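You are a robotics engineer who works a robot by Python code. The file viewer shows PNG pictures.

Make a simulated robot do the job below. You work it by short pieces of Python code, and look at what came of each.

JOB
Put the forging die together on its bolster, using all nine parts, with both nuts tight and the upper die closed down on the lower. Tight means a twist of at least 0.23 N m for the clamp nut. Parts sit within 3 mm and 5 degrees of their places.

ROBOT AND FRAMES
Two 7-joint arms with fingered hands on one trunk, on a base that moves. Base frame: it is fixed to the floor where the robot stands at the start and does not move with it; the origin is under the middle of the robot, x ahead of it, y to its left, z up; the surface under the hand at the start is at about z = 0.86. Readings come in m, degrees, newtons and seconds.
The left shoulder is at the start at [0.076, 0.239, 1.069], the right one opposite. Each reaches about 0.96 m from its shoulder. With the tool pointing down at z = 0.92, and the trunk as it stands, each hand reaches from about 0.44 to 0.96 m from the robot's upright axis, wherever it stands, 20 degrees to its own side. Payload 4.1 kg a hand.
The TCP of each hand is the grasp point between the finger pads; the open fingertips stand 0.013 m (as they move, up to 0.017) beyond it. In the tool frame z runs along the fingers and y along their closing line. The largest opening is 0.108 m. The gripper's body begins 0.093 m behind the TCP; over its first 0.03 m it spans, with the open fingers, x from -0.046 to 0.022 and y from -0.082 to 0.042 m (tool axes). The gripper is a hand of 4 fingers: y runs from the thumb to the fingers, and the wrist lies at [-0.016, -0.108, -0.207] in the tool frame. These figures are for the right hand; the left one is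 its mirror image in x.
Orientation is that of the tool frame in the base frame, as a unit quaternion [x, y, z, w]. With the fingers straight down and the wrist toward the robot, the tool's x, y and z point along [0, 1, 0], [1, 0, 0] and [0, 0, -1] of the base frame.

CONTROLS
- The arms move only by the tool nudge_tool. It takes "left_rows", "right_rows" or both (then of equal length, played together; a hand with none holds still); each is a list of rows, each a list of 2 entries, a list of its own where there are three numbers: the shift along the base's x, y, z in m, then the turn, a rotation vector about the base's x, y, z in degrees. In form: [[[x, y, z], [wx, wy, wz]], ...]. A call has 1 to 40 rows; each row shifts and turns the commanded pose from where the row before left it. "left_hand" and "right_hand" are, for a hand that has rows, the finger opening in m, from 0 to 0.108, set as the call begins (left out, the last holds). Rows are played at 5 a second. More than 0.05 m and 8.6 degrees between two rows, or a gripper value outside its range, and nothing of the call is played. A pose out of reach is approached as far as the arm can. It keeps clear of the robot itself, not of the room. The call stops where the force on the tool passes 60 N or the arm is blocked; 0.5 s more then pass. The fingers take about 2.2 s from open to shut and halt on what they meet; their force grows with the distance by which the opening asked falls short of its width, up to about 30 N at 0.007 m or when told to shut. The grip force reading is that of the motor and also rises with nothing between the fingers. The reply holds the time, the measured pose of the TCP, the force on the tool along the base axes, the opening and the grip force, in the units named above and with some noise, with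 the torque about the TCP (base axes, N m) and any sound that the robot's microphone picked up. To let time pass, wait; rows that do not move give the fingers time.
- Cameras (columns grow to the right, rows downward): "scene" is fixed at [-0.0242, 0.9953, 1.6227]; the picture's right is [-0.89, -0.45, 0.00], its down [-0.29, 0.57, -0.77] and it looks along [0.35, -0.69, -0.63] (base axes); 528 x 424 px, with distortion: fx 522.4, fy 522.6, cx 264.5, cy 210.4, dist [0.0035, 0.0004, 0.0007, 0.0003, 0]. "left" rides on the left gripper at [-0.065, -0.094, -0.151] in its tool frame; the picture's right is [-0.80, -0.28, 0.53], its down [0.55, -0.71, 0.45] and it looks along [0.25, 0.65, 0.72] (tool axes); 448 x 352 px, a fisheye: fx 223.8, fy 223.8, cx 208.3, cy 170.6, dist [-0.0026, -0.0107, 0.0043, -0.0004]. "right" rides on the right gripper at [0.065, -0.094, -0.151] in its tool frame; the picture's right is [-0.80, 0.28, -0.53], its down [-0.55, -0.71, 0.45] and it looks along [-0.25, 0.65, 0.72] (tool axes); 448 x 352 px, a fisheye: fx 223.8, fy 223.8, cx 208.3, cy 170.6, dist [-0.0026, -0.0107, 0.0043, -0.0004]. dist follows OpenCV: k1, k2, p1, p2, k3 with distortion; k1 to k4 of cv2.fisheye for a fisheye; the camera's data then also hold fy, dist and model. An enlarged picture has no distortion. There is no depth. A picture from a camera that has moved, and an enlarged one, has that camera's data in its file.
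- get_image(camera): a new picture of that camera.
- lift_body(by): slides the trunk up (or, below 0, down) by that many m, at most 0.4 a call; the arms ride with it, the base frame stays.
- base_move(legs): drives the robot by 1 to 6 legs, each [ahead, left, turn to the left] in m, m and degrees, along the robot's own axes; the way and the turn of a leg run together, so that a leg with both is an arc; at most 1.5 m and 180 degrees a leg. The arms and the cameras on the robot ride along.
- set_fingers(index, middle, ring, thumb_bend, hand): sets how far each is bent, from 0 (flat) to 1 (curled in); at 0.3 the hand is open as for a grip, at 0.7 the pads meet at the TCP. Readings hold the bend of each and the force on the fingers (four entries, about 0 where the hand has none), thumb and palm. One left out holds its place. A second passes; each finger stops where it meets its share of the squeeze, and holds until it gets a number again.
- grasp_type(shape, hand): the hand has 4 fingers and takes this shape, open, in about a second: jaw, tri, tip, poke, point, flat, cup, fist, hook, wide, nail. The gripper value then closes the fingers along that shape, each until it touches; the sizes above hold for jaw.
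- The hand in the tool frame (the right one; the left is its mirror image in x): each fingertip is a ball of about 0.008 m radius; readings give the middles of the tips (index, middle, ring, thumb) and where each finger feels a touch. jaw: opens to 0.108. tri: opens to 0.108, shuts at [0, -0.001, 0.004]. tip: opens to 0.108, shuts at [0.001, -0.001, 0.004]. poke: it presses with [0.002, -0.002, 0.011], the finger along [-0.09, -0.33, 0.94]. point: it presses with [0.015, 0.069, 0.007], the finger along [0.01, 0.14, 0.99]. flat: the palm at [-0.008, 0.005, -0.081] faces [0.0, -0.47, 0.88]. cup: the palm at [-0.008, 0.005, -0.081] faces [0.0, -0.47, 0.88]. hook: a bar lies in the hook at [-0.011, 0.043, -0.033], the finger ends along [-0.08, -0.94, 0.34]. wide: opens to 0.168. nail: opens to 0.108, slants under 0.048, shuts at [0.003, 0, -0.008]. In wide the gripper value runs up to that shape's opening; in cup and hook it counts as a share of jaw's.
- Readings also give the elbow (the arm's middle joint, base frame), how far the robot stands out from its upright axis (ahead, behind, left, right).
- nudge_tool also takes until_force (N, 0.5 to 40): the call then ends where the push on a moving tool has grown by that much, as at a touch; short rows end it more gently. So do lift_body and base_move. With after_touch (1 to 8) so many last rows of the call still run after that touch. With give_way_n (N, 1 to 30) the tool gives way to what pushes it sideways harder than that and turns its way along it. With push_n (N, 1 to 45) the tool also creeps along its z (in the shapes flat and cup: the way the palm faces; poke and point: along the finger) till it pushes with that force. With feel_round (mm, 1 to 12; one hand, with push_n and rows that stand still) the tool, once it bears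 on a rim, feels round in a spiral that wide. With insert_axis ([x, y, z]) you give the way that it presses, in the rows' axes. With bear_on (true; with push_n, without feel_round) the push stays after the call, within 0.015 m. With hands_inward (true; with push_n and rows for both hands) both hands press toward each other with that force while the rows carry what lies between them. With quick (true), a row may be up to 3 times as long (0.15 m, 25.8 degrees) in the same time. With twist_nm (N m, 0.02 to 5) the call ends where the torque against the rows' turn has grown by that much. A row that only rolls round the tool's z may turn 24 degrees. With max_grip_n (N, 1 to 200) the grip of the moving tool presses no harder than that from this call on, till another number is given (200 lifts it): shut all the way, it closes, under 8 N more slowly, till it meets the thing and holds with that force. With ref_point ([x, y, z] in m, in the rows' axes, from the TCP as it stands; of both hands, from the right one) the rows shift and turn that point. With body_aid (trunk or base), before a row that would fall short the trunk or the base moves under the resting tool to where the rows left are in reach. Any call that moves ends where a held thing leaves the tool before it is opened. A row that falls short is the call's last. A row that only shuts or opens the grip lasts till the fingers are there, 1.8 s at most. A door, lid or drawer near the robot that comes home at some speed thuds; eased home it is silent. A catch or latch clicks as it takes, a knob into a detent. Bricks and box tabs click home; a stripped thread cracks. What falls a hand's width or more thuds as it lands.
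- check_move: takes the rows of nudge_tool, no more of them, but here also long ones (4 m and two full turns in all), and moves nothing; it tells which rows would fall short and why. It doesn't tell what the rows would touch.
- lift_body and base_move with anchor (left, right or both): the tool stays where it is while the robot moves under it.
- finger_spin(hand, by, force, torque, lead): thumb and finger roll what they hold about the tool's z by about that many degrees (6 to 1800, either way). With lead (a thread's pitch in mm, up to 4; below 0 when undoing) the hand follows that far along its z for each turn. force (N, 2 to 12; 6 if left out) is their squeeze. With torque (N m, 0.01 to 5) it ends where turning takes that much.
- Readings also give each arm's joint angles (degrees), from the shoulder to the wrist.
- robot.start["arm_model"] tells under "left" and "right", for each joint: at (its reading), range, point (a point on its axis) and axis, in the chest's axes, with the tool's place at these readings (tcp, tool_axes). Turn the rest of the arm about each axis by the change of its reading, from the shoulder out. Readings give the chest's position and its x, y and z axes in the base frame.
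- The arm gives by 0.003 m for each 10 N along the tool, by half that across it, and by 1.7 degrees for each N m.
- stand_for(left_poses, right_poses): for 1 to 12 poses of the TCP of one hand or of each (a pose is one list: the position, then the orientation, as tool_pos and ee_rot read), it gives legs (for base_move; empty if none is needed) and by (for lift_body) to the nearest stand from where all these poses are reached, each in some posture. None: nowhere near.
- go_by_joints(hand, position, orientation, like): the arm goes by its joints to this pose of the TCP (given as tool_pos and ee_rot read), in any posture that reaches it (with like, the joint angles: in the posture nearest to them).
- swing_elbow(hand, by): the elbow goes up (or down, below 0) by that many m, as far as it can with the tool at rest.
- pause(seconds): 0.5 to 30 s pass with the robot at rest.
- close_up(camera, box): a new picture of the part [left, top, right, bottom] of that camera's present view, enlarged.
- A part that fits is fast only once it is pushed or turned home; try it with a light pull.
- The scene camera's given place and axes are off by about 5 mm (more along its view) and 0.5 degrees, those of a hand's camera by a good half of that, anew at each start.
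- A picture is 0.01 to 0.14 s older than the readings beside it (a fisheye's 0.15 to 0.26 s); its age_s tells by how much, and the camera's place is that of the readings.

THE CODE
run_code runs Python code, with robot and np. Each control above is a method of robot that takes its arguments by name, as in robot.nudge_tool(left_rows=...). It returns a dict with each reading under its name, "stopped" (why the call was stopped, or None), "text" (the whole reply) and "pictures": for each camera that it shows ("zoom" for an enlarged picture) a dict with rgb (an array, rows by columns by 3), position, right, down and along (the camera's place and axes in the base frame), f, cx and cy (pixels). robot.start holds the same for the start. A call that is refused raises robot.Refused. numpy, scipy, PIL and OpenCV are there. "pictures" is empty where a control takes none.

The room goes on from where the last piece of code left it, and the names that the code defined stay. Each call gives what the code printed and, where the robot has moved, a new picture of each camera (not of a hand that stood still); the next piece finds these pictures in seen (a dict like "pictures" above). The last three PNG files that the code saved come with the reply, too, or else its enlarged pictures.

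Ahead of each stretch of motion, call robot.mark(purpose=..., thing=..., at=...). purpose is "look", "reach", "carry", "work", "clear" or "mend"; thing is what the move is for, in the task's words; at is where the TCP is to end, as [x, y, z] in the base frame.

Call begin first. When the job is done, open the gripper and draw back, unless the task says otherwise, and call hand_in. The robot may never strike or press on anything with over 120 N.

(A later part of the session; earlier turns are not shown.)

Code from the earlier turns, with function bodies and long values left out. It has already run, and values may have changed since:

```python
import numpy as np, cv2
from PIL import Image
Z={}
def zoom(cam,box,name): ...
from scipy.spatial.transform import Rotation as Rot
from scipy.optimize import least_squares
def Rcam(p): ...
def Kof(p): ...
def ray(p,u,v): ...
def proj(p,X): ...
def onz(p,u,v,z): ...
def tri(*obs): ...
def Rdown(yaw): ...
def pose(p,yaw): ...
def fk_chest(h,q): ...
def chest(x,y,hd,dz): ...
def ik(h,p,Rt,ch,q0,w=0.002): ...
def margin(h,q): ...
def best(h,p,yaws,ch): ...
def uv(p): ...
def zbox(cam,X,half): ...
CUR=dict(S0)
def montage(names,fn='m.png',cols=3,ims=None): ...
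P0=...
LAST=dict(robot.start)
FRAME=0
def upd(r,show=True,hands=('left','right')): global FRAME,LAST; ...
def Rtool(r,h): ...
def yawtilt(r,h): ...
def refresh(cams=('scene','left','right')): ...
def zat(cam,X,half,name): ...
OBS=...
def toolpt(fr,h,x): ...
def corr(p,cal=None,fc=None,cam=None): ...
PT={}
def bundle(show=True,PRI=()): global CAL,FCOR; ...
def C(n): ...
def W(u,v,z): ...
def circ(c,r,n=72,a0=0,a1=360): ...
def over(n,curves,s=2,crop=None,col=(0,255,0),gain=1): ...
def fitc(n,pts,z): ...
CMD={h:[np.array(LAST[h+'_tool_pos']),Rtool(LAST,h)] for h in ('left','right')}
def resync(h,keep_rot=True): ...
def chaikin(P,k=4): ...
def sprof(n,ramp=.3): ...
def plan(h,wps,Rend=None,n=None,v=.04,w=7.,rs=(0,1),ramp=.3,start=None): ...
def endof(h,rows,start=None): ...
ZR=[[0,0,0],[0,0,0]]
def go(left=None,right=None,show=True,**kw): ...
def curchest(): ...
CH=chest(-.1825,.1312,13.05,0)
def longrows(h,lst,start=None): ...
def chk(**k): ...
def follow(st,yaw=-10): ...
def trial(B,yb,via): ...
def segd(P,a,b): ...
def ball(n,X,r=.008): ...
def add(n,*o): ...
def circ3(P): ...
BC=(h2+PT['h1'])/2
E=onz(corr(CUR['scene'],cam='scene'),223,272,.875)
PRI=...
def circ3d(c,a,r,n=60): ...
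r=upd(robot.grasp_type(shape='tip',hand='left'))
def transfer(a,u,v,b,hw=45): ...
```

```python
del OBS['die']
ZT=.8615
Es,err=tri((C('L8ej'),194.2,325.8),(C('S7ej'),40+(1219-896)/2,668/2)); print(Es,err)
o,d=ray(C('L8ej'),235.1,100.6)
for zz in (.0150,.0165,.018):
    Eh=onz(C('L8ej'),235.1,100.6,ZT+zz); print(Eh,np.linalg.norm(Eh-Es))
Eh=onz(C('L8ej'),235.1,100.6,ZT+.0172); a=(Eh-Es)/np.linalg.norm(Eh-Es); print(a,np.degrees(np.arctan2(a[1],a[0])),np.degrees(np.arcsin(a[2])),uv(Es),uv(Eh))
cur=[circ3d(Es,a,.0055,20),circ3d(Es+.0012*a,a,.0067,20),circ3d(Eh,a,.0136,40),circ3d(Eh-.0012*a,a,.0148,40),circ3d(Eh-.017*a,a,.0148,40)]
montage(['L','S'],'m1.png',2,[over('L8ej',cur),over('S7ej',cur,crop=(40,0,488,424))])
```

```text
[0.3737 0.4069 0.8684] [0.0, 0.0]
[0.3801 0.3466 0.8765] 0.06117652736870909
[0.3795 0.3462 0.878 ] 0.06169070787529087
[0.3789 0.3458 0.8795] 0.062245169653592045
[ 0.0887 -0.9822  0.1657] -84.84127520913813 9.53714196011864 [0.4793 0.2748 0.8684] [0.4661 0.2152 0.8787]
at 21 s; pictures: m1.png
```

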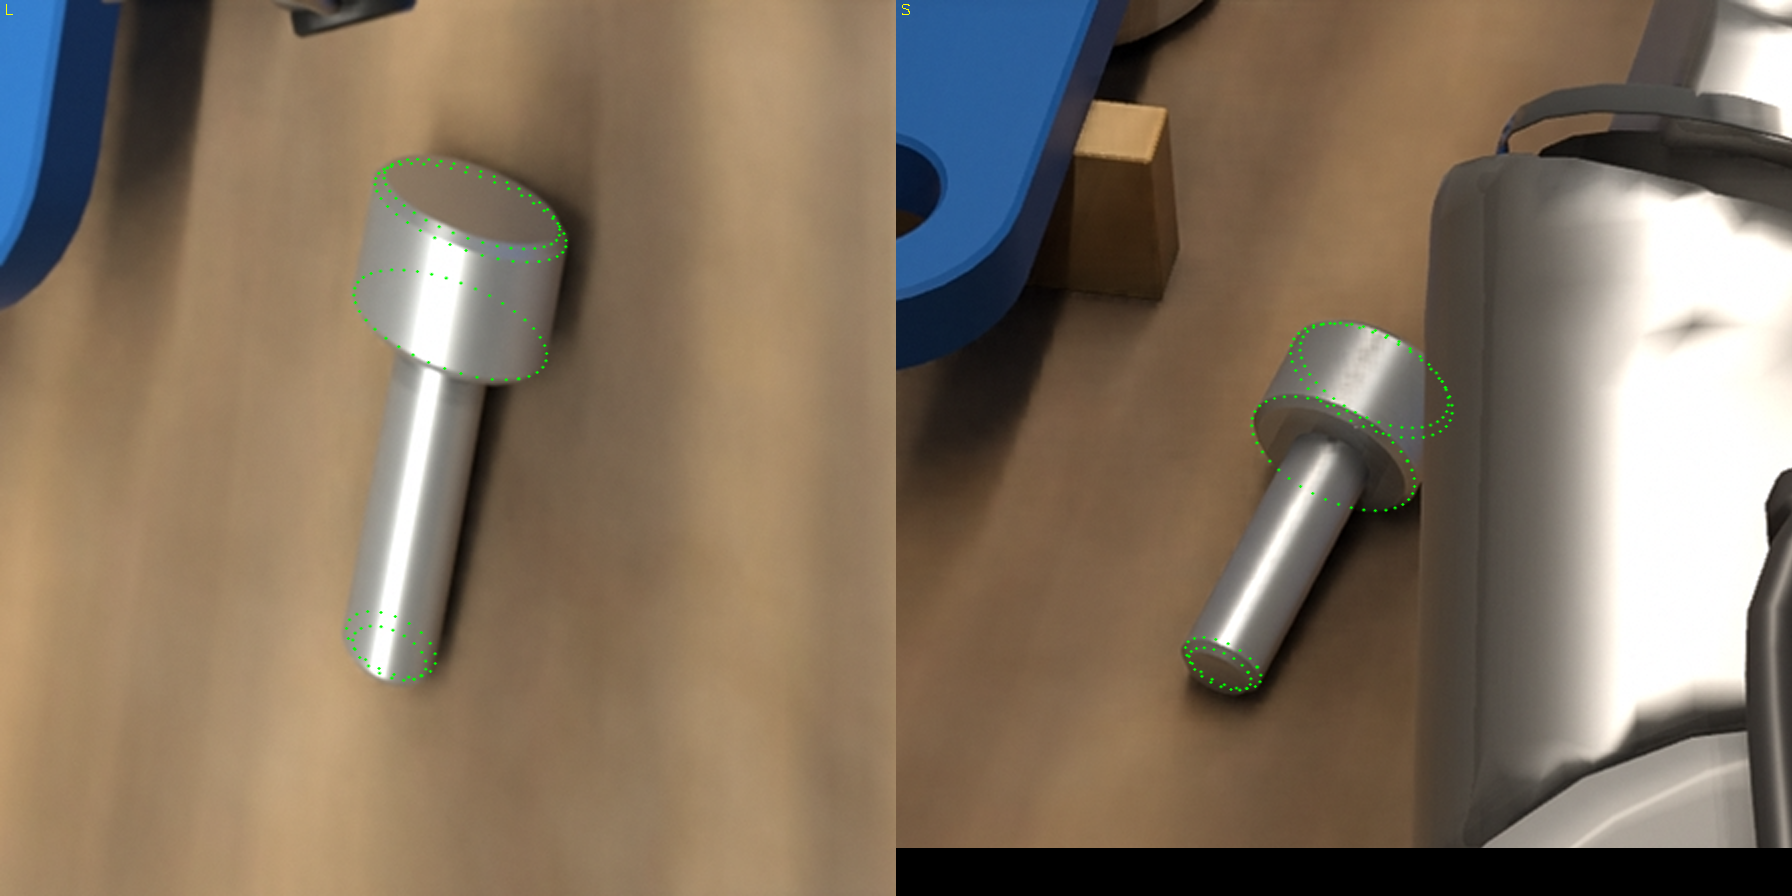

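```python
CMD['left']=[np.array([.365,.2608,1.0385]),Rtool(LAST,'left')]
def Rlean(yaw,th):  # lean about tool y; th>0: fingers point toward tool -x
    R=Rdown(yaw); return R*Rot.from_rotvec([0,-np.radians(th),0])
Rp=Rlean(5.2,40); print(Rp.apply([0,0,1]),Rp.apply([1,0,0]))
PIN=np.array([-.0005,-.001,.004])
Pp=Es+.021*a; G=Pp-Rp.apply(PIN); print(Pp,G)
Lr=plan('left',[[G[0],G[1]+.02,1.0],G+[0,0,.022]],Rp,v=.03,w=7,rs=(0,.8))
st=endof('left',Lr)
more=longrows('left',[(G,Rp),([G[0],G[1]+.01,.915],Rlean(5.2,0)),([.385,.45,.915],Rlean(0,-42))],st)
res=chk(left_rows=Lr+more); print(len(Lr),res)
q,e,er,pts=ik('left',G,Rp,CH,LAST['left_joint angles']); print(q.round(0),e,pts[3:])
q,e,er,pts=ik('left',[.385,.45,.915],Rlean(0,-42),CH,LAST['left_joint angles']); print(q.round(0),e,pts[3:])
```

```text
[ 0.0583 -0.6401 -0.766 ] [-0.0694  0.7629 -0.6428]
[0.3756 0.3863 0.8719] [0.3763 0.3893 0.8747]
18 ['every row is in reach']
[ 34.  50. -28. 126.  58. -64.  67.] 8.255974060440478e-07 [[-0.0143  0.6844  0.8836]
 [ 0.075   0.6293  0.9175]
 [ 0.2553  0.5243  1.0227]
 [ 0.2908  0.4992  0.9891]]
[  77.   48.  -77.  125.   36. -110.   58.] 9.35417287234474e-07 [[0.1393 0.636  1.0674]
 [0.1901 0.5392 1.0536]
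 [0.2767 0.3236 1.0796]
 [0.3098 0.353  1.047 ]]
at 21 s; pictures: scene
```

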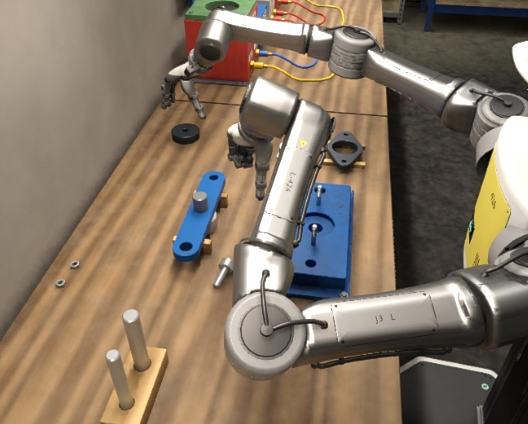

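```python
Lr=plan('left',[[G[0],G[1],1.02],G+[0,0,.07]],Rp,v=.03,w=7.5)
res=chk(left_rows=Lr); print(len(Lr),res)
if res==['every row is in reach']:
    robot.mark(purpose='mend',thing='ejector pin',at=[float(x) for x in G])
    r=go(Lr+[ZR],left_hand=.034); print(r['left_fingertips'])
```

```text
11 ['every row is in reach']
t 24.7 stopped: None frame 9
   ["left joints allow a turn about the tool's z of: [220.0, -110.0]"]
  left [0.3766 0.3904 0.9451] yaw/tilt [  5.2    3.21 -36.74] F [-0.1, 0.4, -0.3] M [0.01, -0.01, -0.03] open 0.0312 grip 0.1 ff [0.0, 0.0, 0.1, 0.1, 0.1, 0.0]
   cmd [0.3763 0.3893 0.9447] meas-cmd mm [0.3 1.1 0.4] rot [-0.08  0.16  0.  ] elbow [0.0082, 0.7021, 0.9344] q [41.7, 55.2, -25.8, 128.3, 65.5, -67.2, 72.9]
[[-0.0006, 0.0241, 0.0046], [0.0093, -0.0039, -0.0503], [0.0272, -0.0079, -0.0603], [0.0017, -0.0246, 0.0029]]
at 25 s; pictures: scene, left
```

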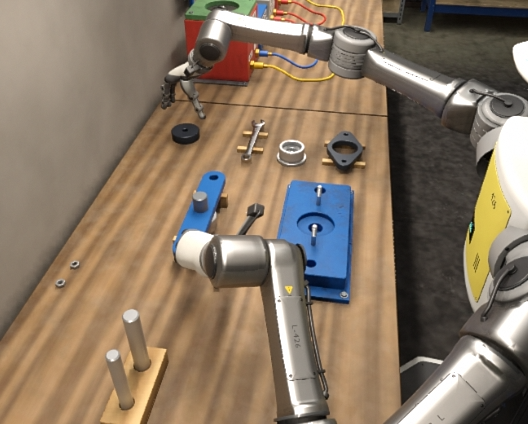

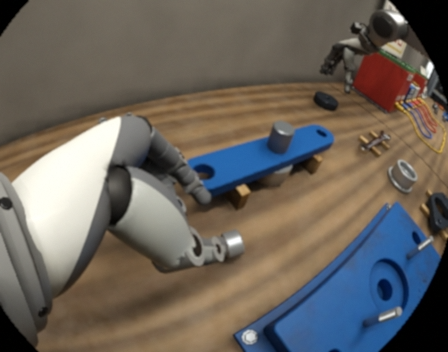

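```python
robot.mark(purpose='mend',thing='ejector pin',at=[float(x) for x in G])
r=upd(robot.swing_elbow(hand='left',by=.15)); print(r['left_elbow'],r['left_joint angles'])
refresh(); zat('left',Pp,40,'L10ej')
cur=[circ3d(Es,a,.0058,20),circ3d(Eh,a,.0138,40),circ3d(Eh-.0012*a,a,.015,40),circ3d(Eh-.017*a,a,.015,40)]
Image.fromarray(over('L10ej',cur)).save('m1.png')
```

```text
t 26.1 stopped: None frame 10
  left [0.3768 0.3907 0.9447] yaw/tilt [  5.2    3.21 -36.74] F [0.4, 1.0, -0.3] M [0.01, -0.01, -0.04] open 0.0312 grip 0.1 ff [0.0, 0.1, 0.0, 0.0, 0.0, 0.0]
  right [ 0.7401 -0.0437  0.9453] yaw/tilt [-8.35 -0.17 -0.15] F [0.2, 1.0, 0.5] M [0.01, 0.01, 0.02] open 0.1078 grip 0.1 ff [0.0, 0.0, 0.1, 0.1, 0.0, 0.1]
[-0.0129, 0.7412, 1.0841] [62.9, 74.9, -60.8, 129.3, 64.5, -39.3, 86.1]
at 26 s; pictures: scene, m1.png
```

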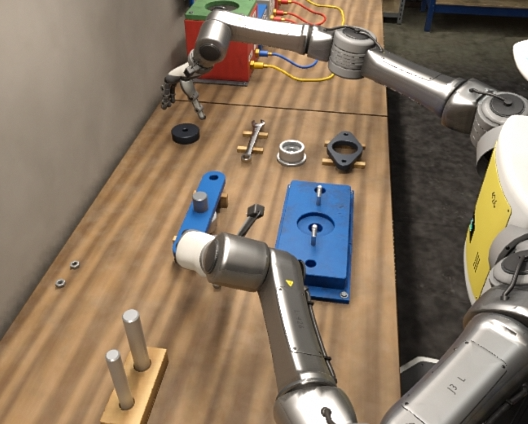

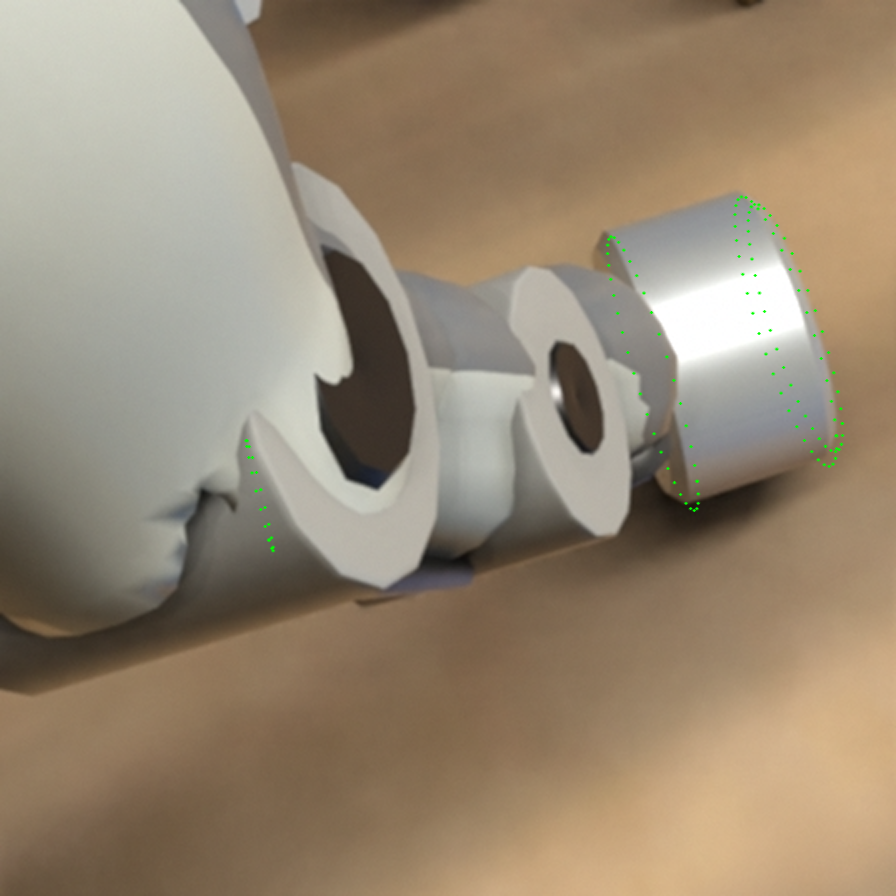

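```python
r=go(plan('left',[G],v=.014),until_force=5); print(r['left_fingertips'])
r=upd(robot.pause(seconds=.5),hands=('left',)); print(r.get('left_touch'))
refresh(); zat('left',Pp,50,'L12ej')
tl=[toolpt(FRAME,'left',LAST['left_fingertips'][i]) for i in (0,3)]; print(tl,Pp)
Image.fromarray(over('L12ej',cur+[ball('L12ej',t,.007) for t in tl])).save('m1.png')
```

```text
t 29.5 stopped: None frame 11
   ["left joints allow a turn about the tool's z of: [20.0, -160.0]"]
  left [0.3766 0.389  0.8756] yaw/tilt [  5.2    3.21 -36.74] F [0.3, 0.3, 1.0] M [0.0, 0.05, -0.04] open 0.0312 grip 0.1 ff [0.0, 0.0, 0.0, 0.1, 0.5, 0.1]
   cmd [0.3763 0.3893 0.8747] meas-cmd mm [ 0.3 -0.3  0.9] rot [-0.08  0.16  0.  ] elbow [-0.013, 0.7388, 1.0365] q [54.2, 70.9, -61.9, 127.2, 53.7, -36.6, 87.0]
[[-0.0006, 0.0241, 0.0046], [0.0093, -0.0039, -0.0503], [0.0272, -0.0079, -0.0603], [0.0017, -0.0246, 0.0029]]
t 30.0 stopped: None frame 12
  left [0.3767 0.3889 0.8756] yaw/tilt [  5.2    3.21 -36.74] F [-0.5, -0.1, 0.3] M [-0.01, 0.02, 0.0] open 0.0312 grip 0.1 ff [0.0, 0.1, 0.0, 0.0, 0.2, 0.0]
None
[array([0.401 , 0.3877, 0.8724]), array([0.3522, 0.3861, 0.8724])] [0.3756 0.3863 0.8719]
at 30 s; pictures: scene, left, m1.png
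```

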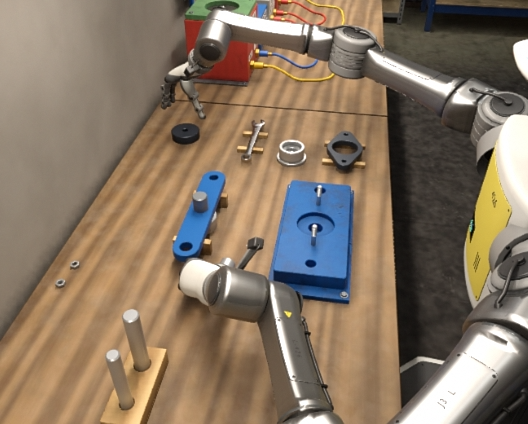

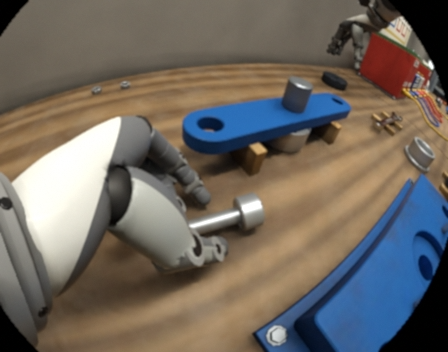

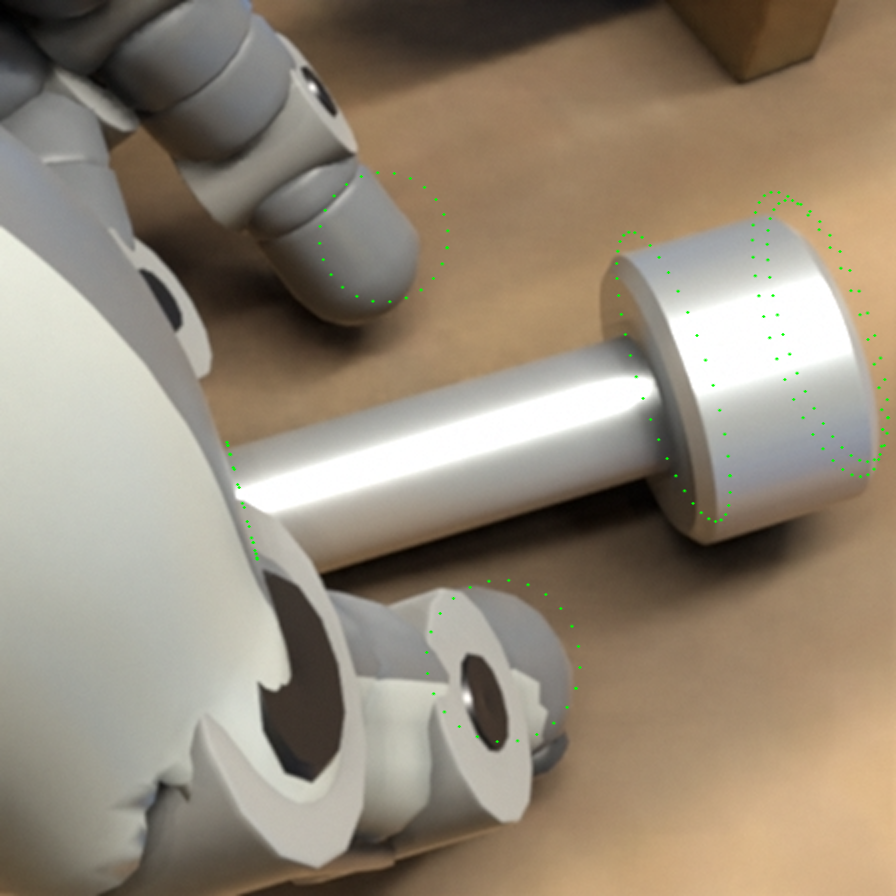

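```python
r=go([ZR],left_hand=0,max_grip_n=8); print(r['left_fingertips'],r.get('left_touch'))
r=upd(robot.pause(seconds=.5),hands=('left',)); print(r['left_fingertips'],r.get('left_touch'))
refresh(); zat('left',Pp,50,'L14ej')
Image.fromarray(over('L14ej',[])).save('m1.png')
```

```text
t 31.7 stopped: None frame 13
   ["left joints allow a turn about the tool's z of: [20.0, -160.0]"]
  left [0.3766 0.389  0.8754] yaw/tilt [  5.2    3.21 -36.74] F [-0.2, 0.3, -0.4] M [0.02, 0.02, -0.02] open 0.0084 grip 7.8 ff [7.3, 0.1, 0.0, 0.0, 7.6, 0.1]
   cmd [0.3763 0.3893 0.8747] meas-cmd mm [ 0.3 -0.3  0.7] rot [-0.08  0.16  0.  ] elbow [-0.0145, 0.7383, 1.0343] q [54.2, 70.9, -61.9, 127.2, 53.7, -36.6, 87.1]
[[-0.0016, 0.011, 0.0042], [0.0084, -0.0042, -0.0576], [0.0263, -0.0077, -0.0646], [0.0002, -0.0135, 0.0027]] [[-0.0012, 0.0055, 0.0041], None, None, [-0.0004, -0.0068, 0.0035]]
t 32.2 stopped: None frame 14
  left [0.3767 0.3889 0.8754] yaw/tilt [  5.2    3.21 -36.74] F [0.0, 0.5, 0.0] M [-0.03, 0.0, 0.0] open 0.009 grip 8.0 ff [7.2, 0.0, 0.0, 0.0, 7.1, 0.0]
[[-0.0016, 0.011, 0.0042], [0.01, -0.0037, -0.0603], [0.0277, -0.0058, -0.0694], [0.0002, -0.0135, 0.0027]] [[-0.0007, 0.0058, 0.004], None, None, [0.0003, -0.0068, 0.0041]]
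at 32 s; pictures: scene, left, m1.png
```

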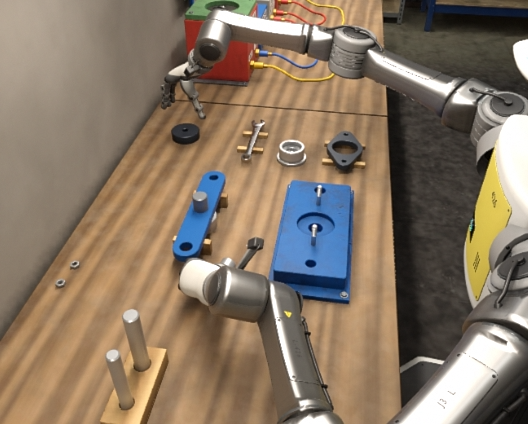

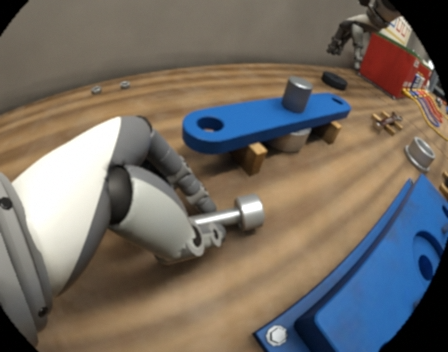

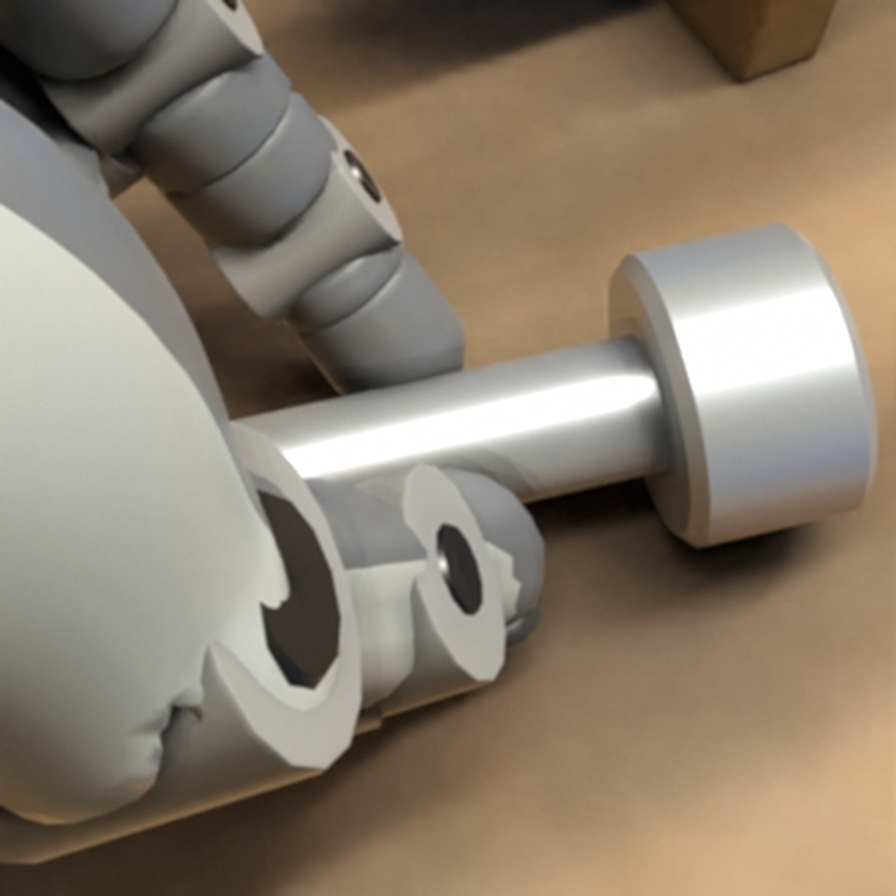

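```python
R1=Rlean(5.2,0); P1=np.array([.378,.40,.912])-R1.apply(PIN)
Lr=plan('left',[G+[0,0,.025],P1],R1,v=.012,w=6,rs=(.1,1))
res=chk(left_rows=Lr); print(len(Lr),res)
if res==['every row is in reach']:
    robot.mark(purpose='mend',thing='ejector pin',at=[float(x) for x in P1])
    r=go(Lr+[ZR,ZR]); print(r['left_fingertips'],r.get('left_touch'),r.get('left_mean force'))
    refresh(); zat('left',P1-[0,0,.02],55,'L15ej'); zat('scene',P1-[0,0,.02],44,'S15ej')
    montage(['L','S'],'m1.png',2,[over('L15ej',[]),over('S15ej',[],crop=(40,0,488,424))])
```

```text
12 ['every row is in reach']
t 34.2 stopped: stopped in row 8 (left hand): the held thing left the tool; the commanded pose is now the measured one frame 15
   ["left joints allow a turn about the tool's z of: [40.0, -100.0]", 'stopped in row 8 (left hand): the held thing left the tool; the commanded pose is now the measured one']
  left [0.378  0.3897 0.8984] yaw/tilt [  5.42   2.26 -21.09] F [-0.5, -0.1, -0.9] M [0.02, -0.03, 0.01] open 0.0001 grip 1.3 ff [0.0, 0.0, 0.0, 0.0, 0.1, 0.1]
   cmd [0.379  0.4006 0.916 ] meas-cmd mm [ -1.  -10.9 -17.6] rot [-21.61  -2.29   0.16] elbow [0.025, 0.7274, 1.0741] q [66.3, 68.6, -66.1, 130.5, 53.7, -56.8, 86.2]
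[[-0.0013, 0.0068, 0.0049], [0.0097, -0.0038, -0.0506], [0.0269, -0.0065, -0.0601], [-0.0015, -0.008, 0.0043]] None None
at 34 s; pictures: scene, left, m1.png
```

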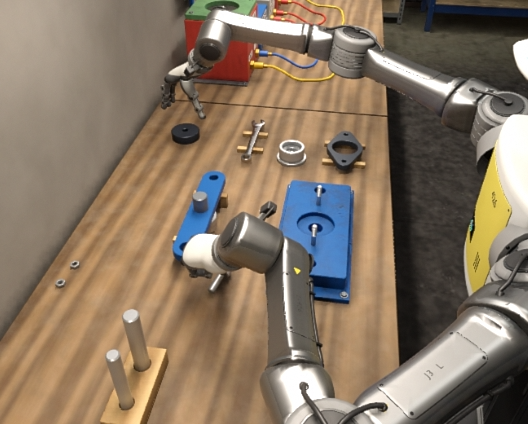

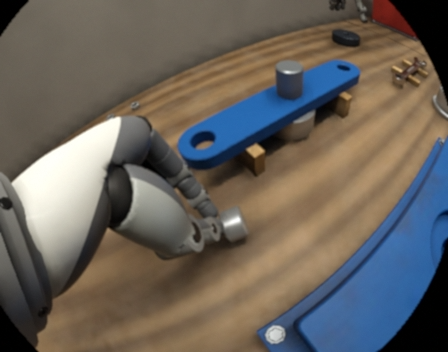

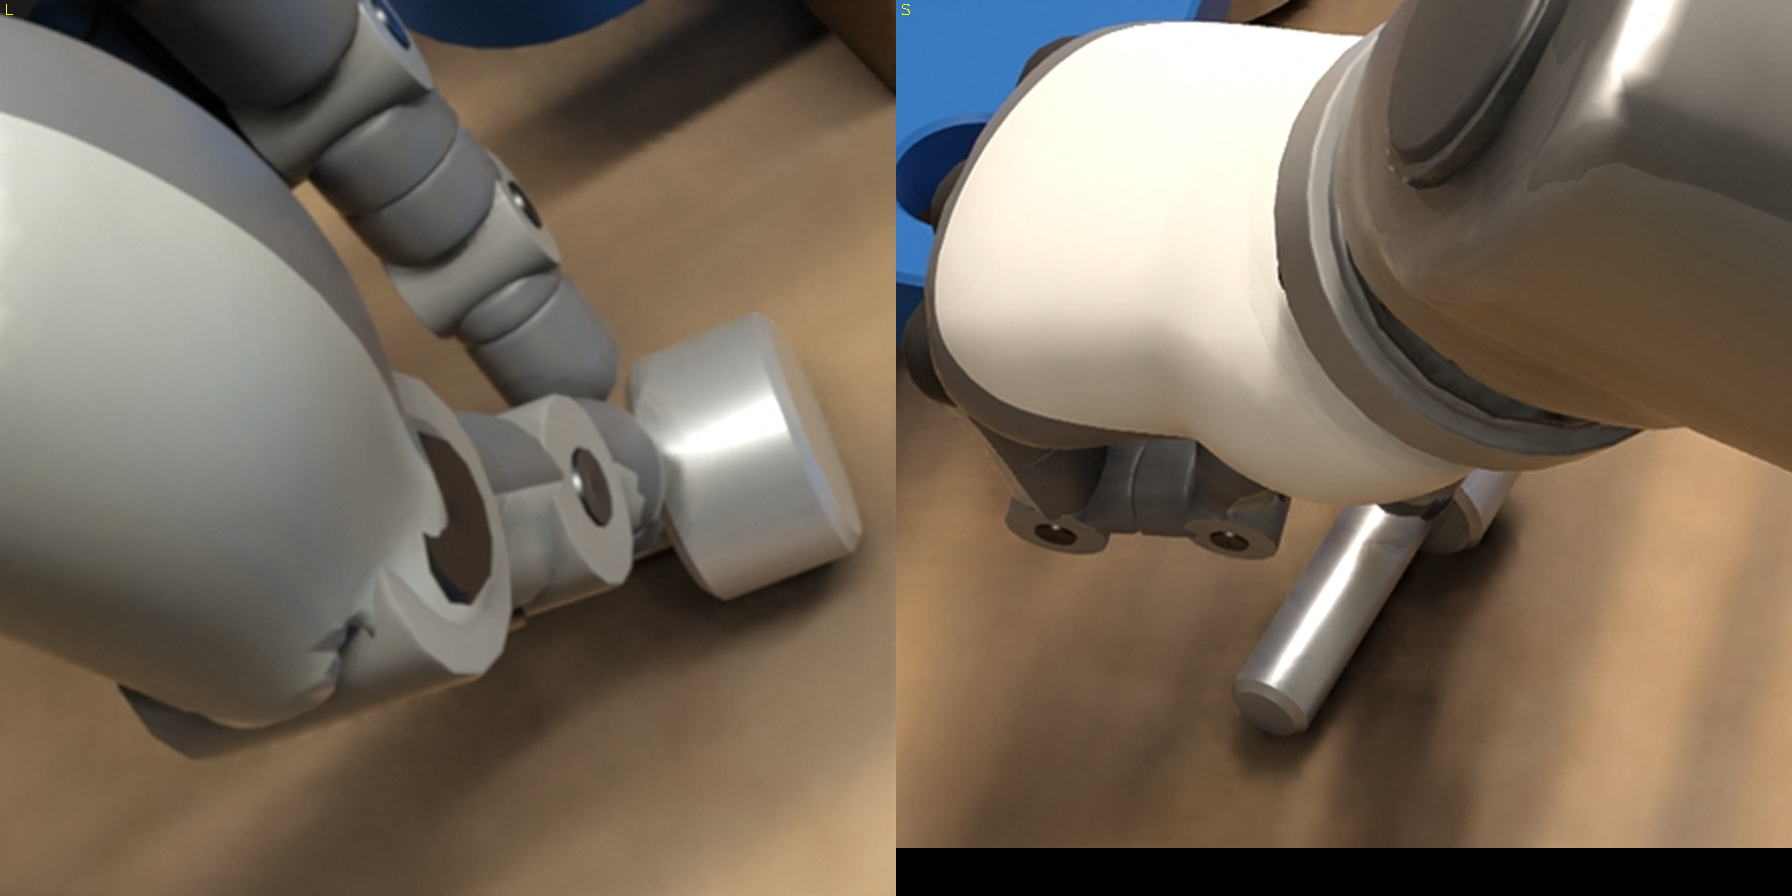

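```python
r=upd(robot.pause(seconds=.5),hands=('left',)); CMD['left']=[np.array(LAST['left_tool_pos']),Rtool(LAST,'left')]
refresh(); zat('left',Eh,45,'L16ej'); zat('scene',Pp,44,'S16ej'); zat('left',PT['upL'],30,'L16upL'); zat('left',PT['bolt'],30,'L16bolt'); zat('left',PT['shank'],30,'L16shank')
montage(['L','S'],'m1.png',2,[over('L16ej',cur),over('S16ej',cur,crop=(40,0,488,424))])
montage(['a','b','c'],'m2.png',3,[over('L16upL',[PT['upL']],s=1),over('L16bolt',[PT['bolt']],s=1),over('L16shank',[PT['shank']],s=1)])
```

```text
t 34.8 stopped: None frame 16
  left [0.3781 0.3895 0.8986] yaw/tilt [  5.42   2.27 -21.24] F [0.0, 0.6, -0.2] M [-0.02, -0.02, 0.01] open 0.0001 grip 7.8 ff [0.1, 0.0, 0.0, 0.0, 0.0, 0.0]
at 35 s; pictures: scene, m1.png, m2.png
```

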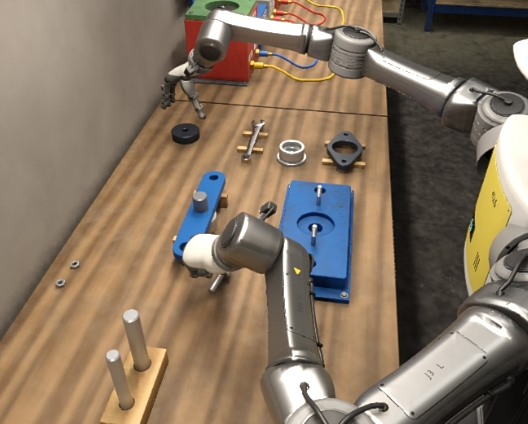

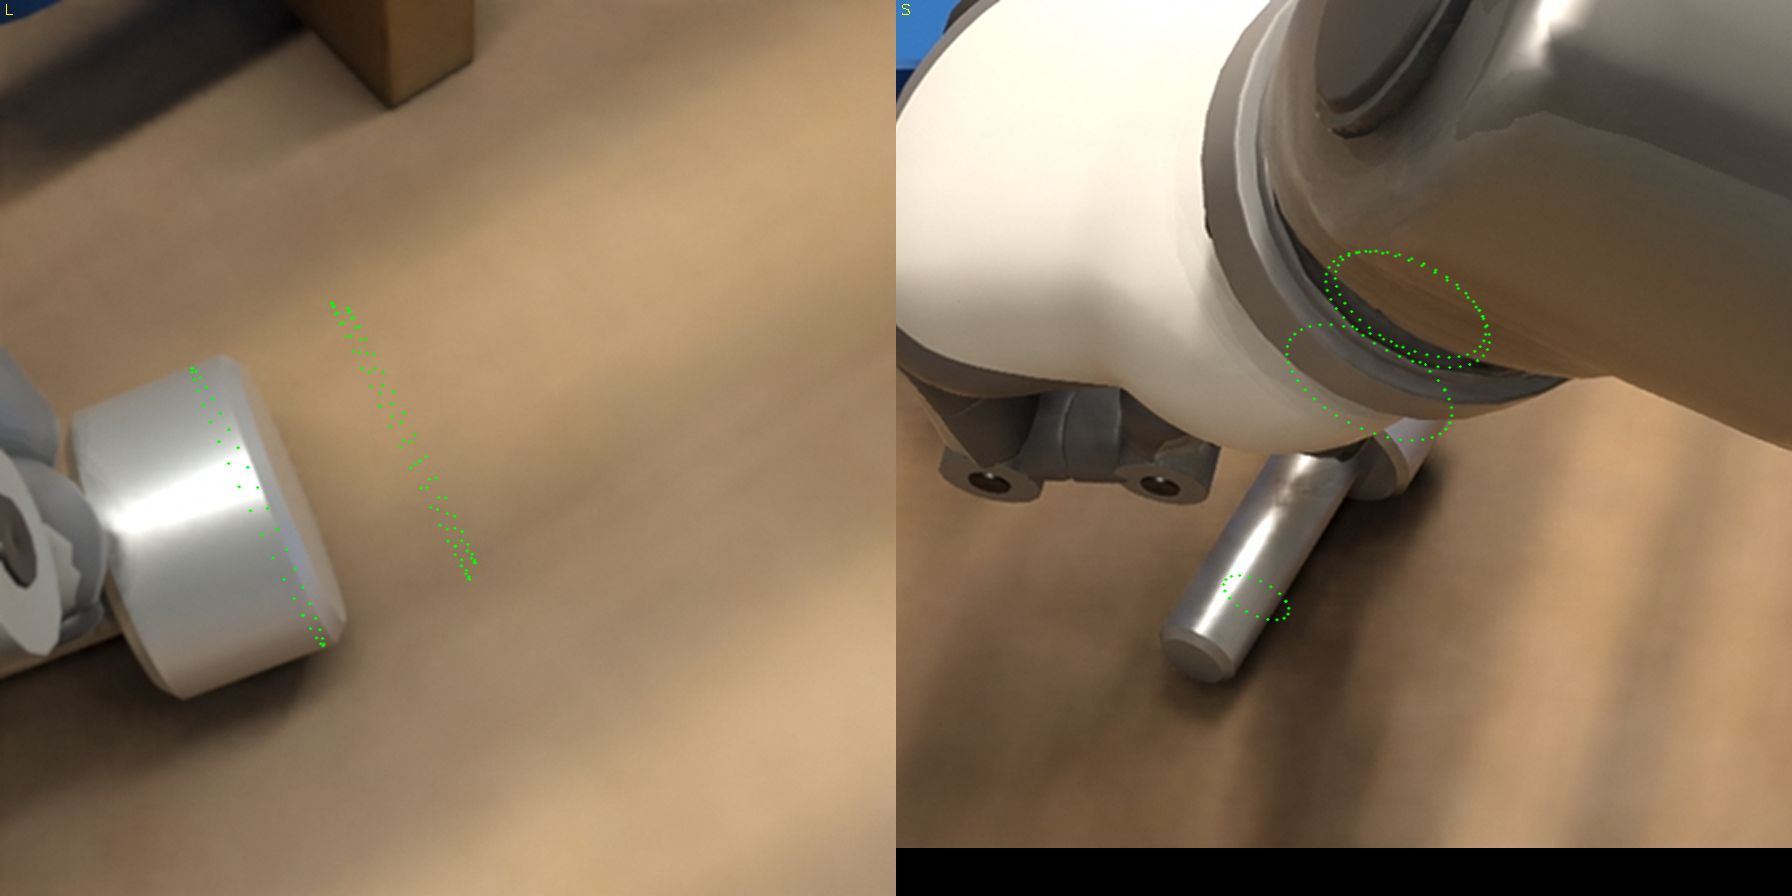

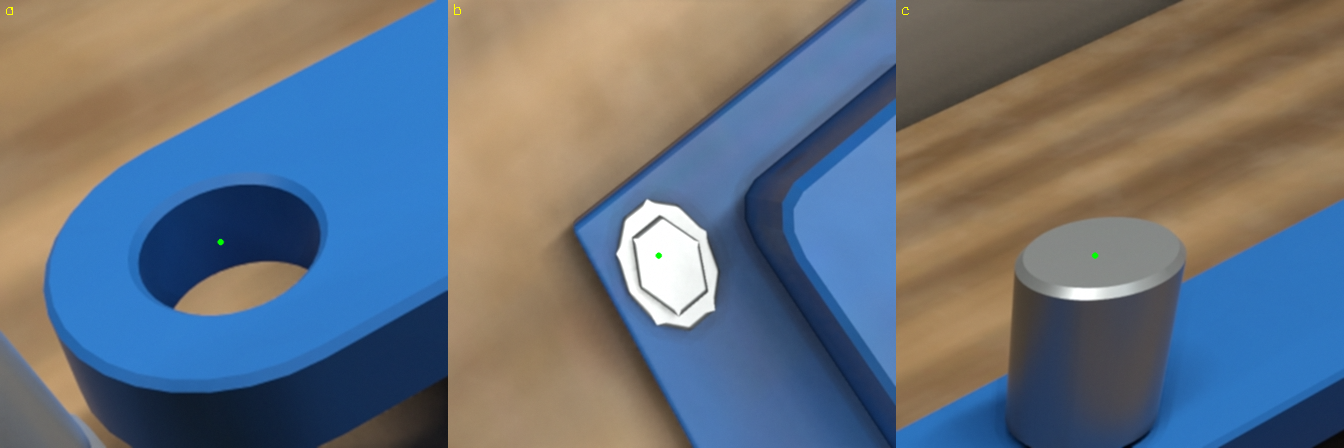

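```python
add('upL',('L16upL',228,245)); add('bolt',('L16bolt',222,266,2),('L8bolt',229,258,2)); add('shank',('L16shank',204,252))
bundle(PRI=PRI)
def fit_cyl_pose(obs,x0):
    # obs: (img,u,v,s,r): pixel on circle at distance s from head bottom with radius r ; x=(x,y,z,heading,elev)
    def ax(x): return np.array([np.cos(x[3])*np.cos(x[4]),np.sin(x[3])*np.cos(x[4]),np.sin(x[4])])
    def f(x):
        res=[]
        for n,u,v,s,r in obs:
            q=np.atleast_2d(proj(C(n),circ3d(x[:3]-s*ax(x),ax(x),r,400) if r>0 else x[:3]-s*ax(x)))
            if r>0: res.append(np.linalg.norm(q-[u,v],axis=1).min())
            else: res+=list(q[0]-[u,v])
        return res
    s=least_squares(f,x0,x_scale=[.001]*3+[.02]*2,diff_step=None); return s.x[:3],ax(s.x),np.round(s.fun,1)
ob=[('S16ej',40+(1195-896)/2,658/2,.063,0),('L16ej',111,177.5,.0012,.015),('L16ej',168,321,.0012,.015),('L16ej',125,245,.0012,.015),('L16ej',37,206,.0168,.015),('L16ej',92,349,.0168,.015),('L16ej',54,272,.0168,.015),('L16ej',147,230,0,.0138),('S16ej',40+(1415-896)/2,478/2,.0168,.015)]
Eh,a,res=fit_cyl_pose(ob,np.r_[.378,.36,.877,np.radians(-82),0.02]); Es=Eh-.063*a; print(Eh,a,Es,res)
cur=[circ3d(Es,a,.0058,20),circ3d(Eh,a,.0138,40),circ3d(Eh-.0012*a,a,.015,40),circ3d(Eh-.0168*a,a,.015,40)]
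montage(['L','S'],'m1.png',2,[over('L16ej',cur),over('S16ej',cur,crop=(40,0,488,424))])
```

```text
cost 53.690631921913365
scene [ 3.7 -8.   6.5] [-0.16 -0.14 -0.05] sd [1.3 1.6 1.3] [0.07 0.06 0.09]
left [-0.1 -3.2  2.9] [ 0.3  -0.08 -0.11] sd [0.6 0.6 1. ] [0.09 0.08 0.07]
right [-5.7 -2.2 -1.4] [-0.22 -0.12  0.16] sd [0.9 0.8 1.1] [0.11 0.11 0.1 ]
('left', 0) [-0.   0.2 -0.2] [-0.08 -0.01 -0.04]
('left', 1) [-0.1  0.   0.5] [0.22 0.01 0.06]
('left', 2) [-0.2 -0.9 -0.9] [ 0.07 -0.09  0.04]
('left', 4) [-0.1 -0.2 -0.2] [ 0.02  0.01 -0.01]
('left', 6) [ 0.2 -0.2  0.1] [0.02 0.03 0.02]
('left', 8) [0.1 0.8 0.6] [-0.13  0.08 -0.06]
('left', 16) [ 0.5  0.3 -0.1] [-0.05  0.04 -0.04]
('right', 0) [ 0.  -0.3 -0. ] [0.09 0.01 0.01]
('right', 1) [-0.5  0.3  0.3] [-0.01 -0.02 -0.04]
('right', 2) [ 0.1  0.1 -0.5] [-0.06 -0.01  0.03]
('right', 4) [ 0.2 -0.1  0.1] [ 0.02  0.04 -0.01]
ejtop [0.653  0.4187 0.9249] uv [0.749  0.2016] sd [0.8 0.6 0.9]
nut1 [0.6618 0.4826 0.8699] uv [0.7767 0.26  ] sd [0.9 0.6 1. ]
nut2 [0.651  0.5343 0.8699] uv [0.7821 0.3124] sd [0.9 0.7 1. ]
pad [ 0.7398 -0.0445  0.8845] uv [ 0.6917 -0.2661] sd [1.  1.1 1.1]
upL [0.4577 0.3751 0.9138] uv [0.5497 0.2192] sd [0.7 0.6 0.9]
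upR [0.5297 0.1482 0.9141] uv [ 0.5497 -0.0189] sd [0.7 0.7 0.9]
shank [0.4937 0.2616 0.9508] uv [0.5497 0.1001] sd [0.8 0.7 1. ]
pilB [0.3778 0.6267 1.0195] uv [0.5496 0.4832] sd [0.8 0.6 1.1]
pilS [0.3568 0.6931 1.0195] uv [0.5496 0.5528] sd [0.9 0.6 1.1]
wr [ 0.5267 -0.006   0.8825] uv [ 0.5003 -0.165 ] sd [0.7 0.9 1. ]
bolt [0.2733 0.3622 0.8782] uv [0.37   0.2626] sd [0.7 0.6 1.5]
h1 [0.221  0.2989 0.9057] uv [0.301  0.2181] sd [0.7 0.7 1.2]
ejtop2 [0.6506 0.4176 0.9249] uv [0.7464 0.2013] sd [0.7 0.6 0.9]
h2 [0.2927 0.0723 0.9057] uv [ 0.3009 -0.0196] sd [0.7 1.  1.2]
st1 [0.277  0.1232 0.9548] uv [0.3013 0.0337] sd [0.7 0.9 1.2]
st2 [0.2371 0.2481 0.9548] uv [0.301  0.1648] sd [0.7 0.7 1.2]
ch [0.2568 0.1856 0.8932] uv [0.3009 0.0993] sd [0.7 0.8 1.3]
rh1 [ 0.3339 -0.2185  0.8865] uv [ 0.2522 -0.3093] sd [1.8 7.5 4.6]
rh2 [ 0.2931 -0.0918  0.8865] uv [ 0.2516 -0.1762] sd [1.2 5.7 4.6]
[('known', 'S1pad', array([-3.2, -7.6])), ('known', 'S4ej', array([-0.4,  4.4])), ('known', 'S4ej', array([-1.4,  2.7])), ('known', 'S4ej', array([-0.4,  3.9])), ('known', 'S4ej', array([-0.1,  4.1]))]
[0.3803 0.3602 0.8727] [ 0.1121 -0.9936 -0.0107] [0.3733 0.4228 0.8734] [ 3.7 -5.7  4.2  2.5  0.4  2.4  0.9  5.5  3.7  5.7]
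at 35 s; pictures: m1.png
```

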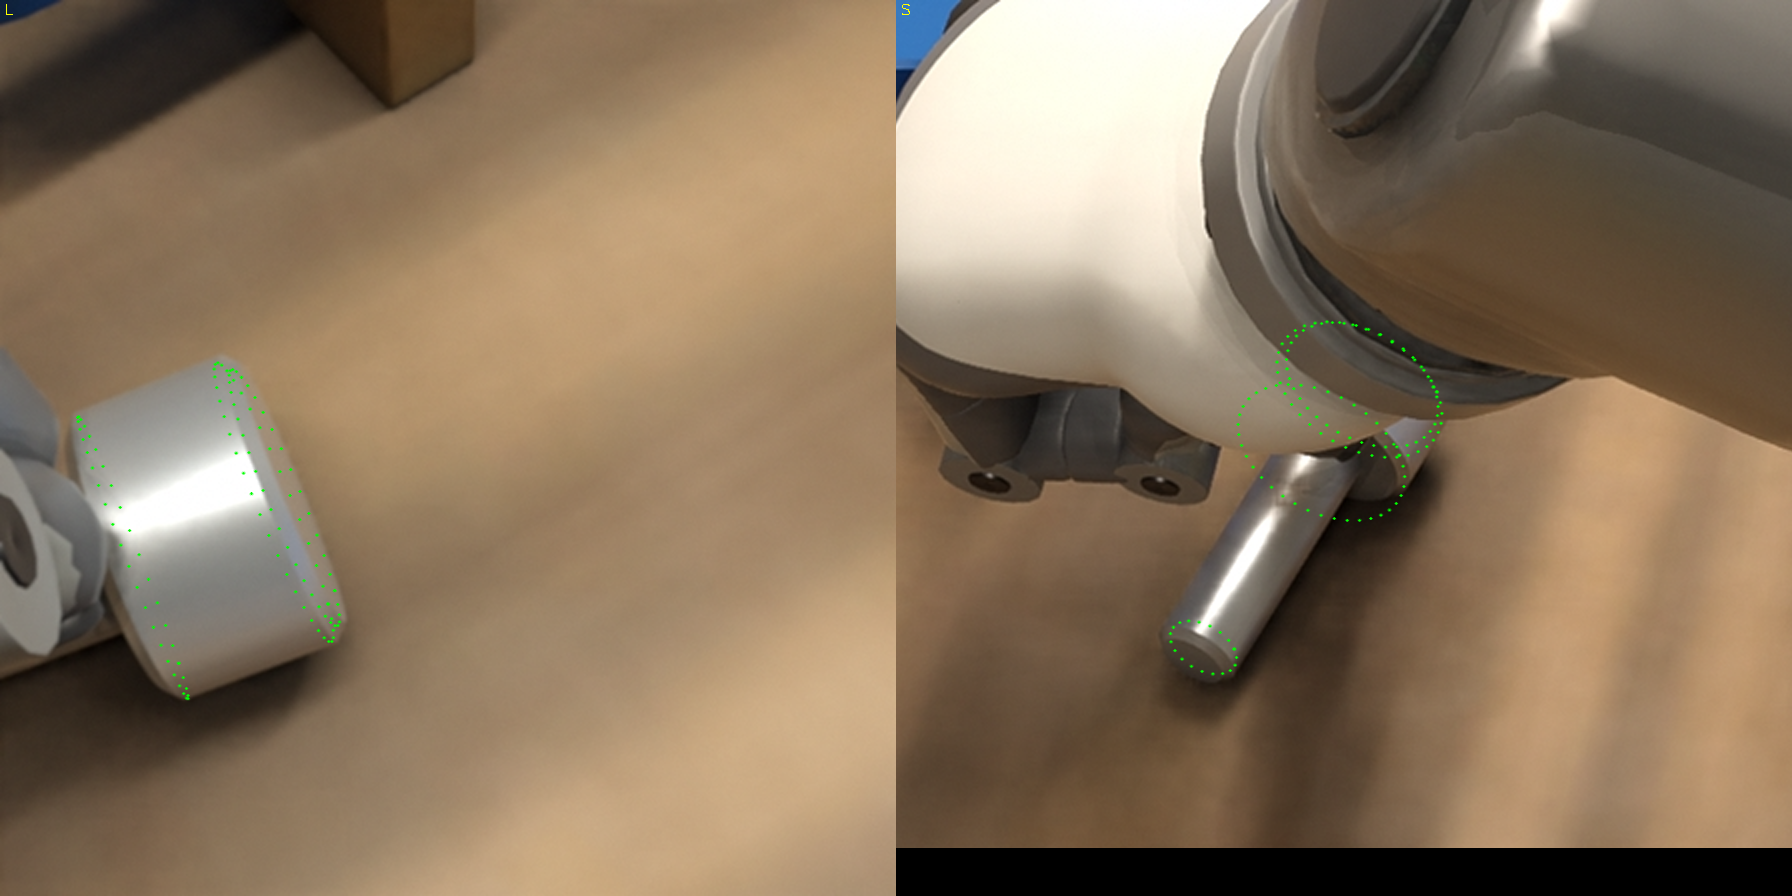

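```python
from scipy.optimize import minimize
def fit_cyl_pose(obs,x0,pri=None):
    Cs={o[0]:C(o[0]) for o in obs}
    def ax(x): return np.array([np.cos(x[3])*np.cos(x[4]),np.sin(x[3])*np.cos(x[4]),np.sin(x[4])])
    sc=np.array([.001]*3+[.02]*2)
    def f(y):
        x=x0+y*sc; res=[]
        for n,u,v,s,r in obs:
            q=np.atleast_2d(proj(Cs[n],circ3d(x[:3]-s*ax(x),ax(x),r,600) if r>0 else x[:3]-s*ax(x))); res.append(np.linalg.norm(q-[u,v],axis=1).min())
        if pri: res+=list(pri(x))
        return np.array(res)
    s=minimize(lambda y:(f(y)**2).sum(),np.zeros(5),method='Nelder-Mead',options=dict(initial_simplex=np.vstack([np.zeros(5),2*np.eye(5)]),maxiter=1500,xatol=.02,fatol=.01)); x=x0+s.x*sc
    return x[:3],ax(x),f(s.x).round(1)
Eh,a,res=fit_cyl_pose(ob,np.r_[.378,.36,.877,np.radians(-82),0.0]); Es=Eh-.063*a; print(Eh,a,Es,res)
cur=[circ3d(Es,a,.0058,20),circ3d(Eh,a,.0138,40),circ3d(Eh-.0012*a,a,.015,40),circ3d(Eh-.0168*a,a,.015,40)]
montage(['L','S'],'m1.png',2,[over('L16ej',cur),over('S16ej',cur,crop=(40,0,488,424))])
```

```text
[0.3804 0.3602 0.8727] [ 0.1128 -0.9936 -0.0105] [0.3733 0.4228 0.8733] [6.7 4.2 2.6 0.3 2.4 1.  5.5 3.7 5.7]
at 35 s; pictures: m1.png
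```

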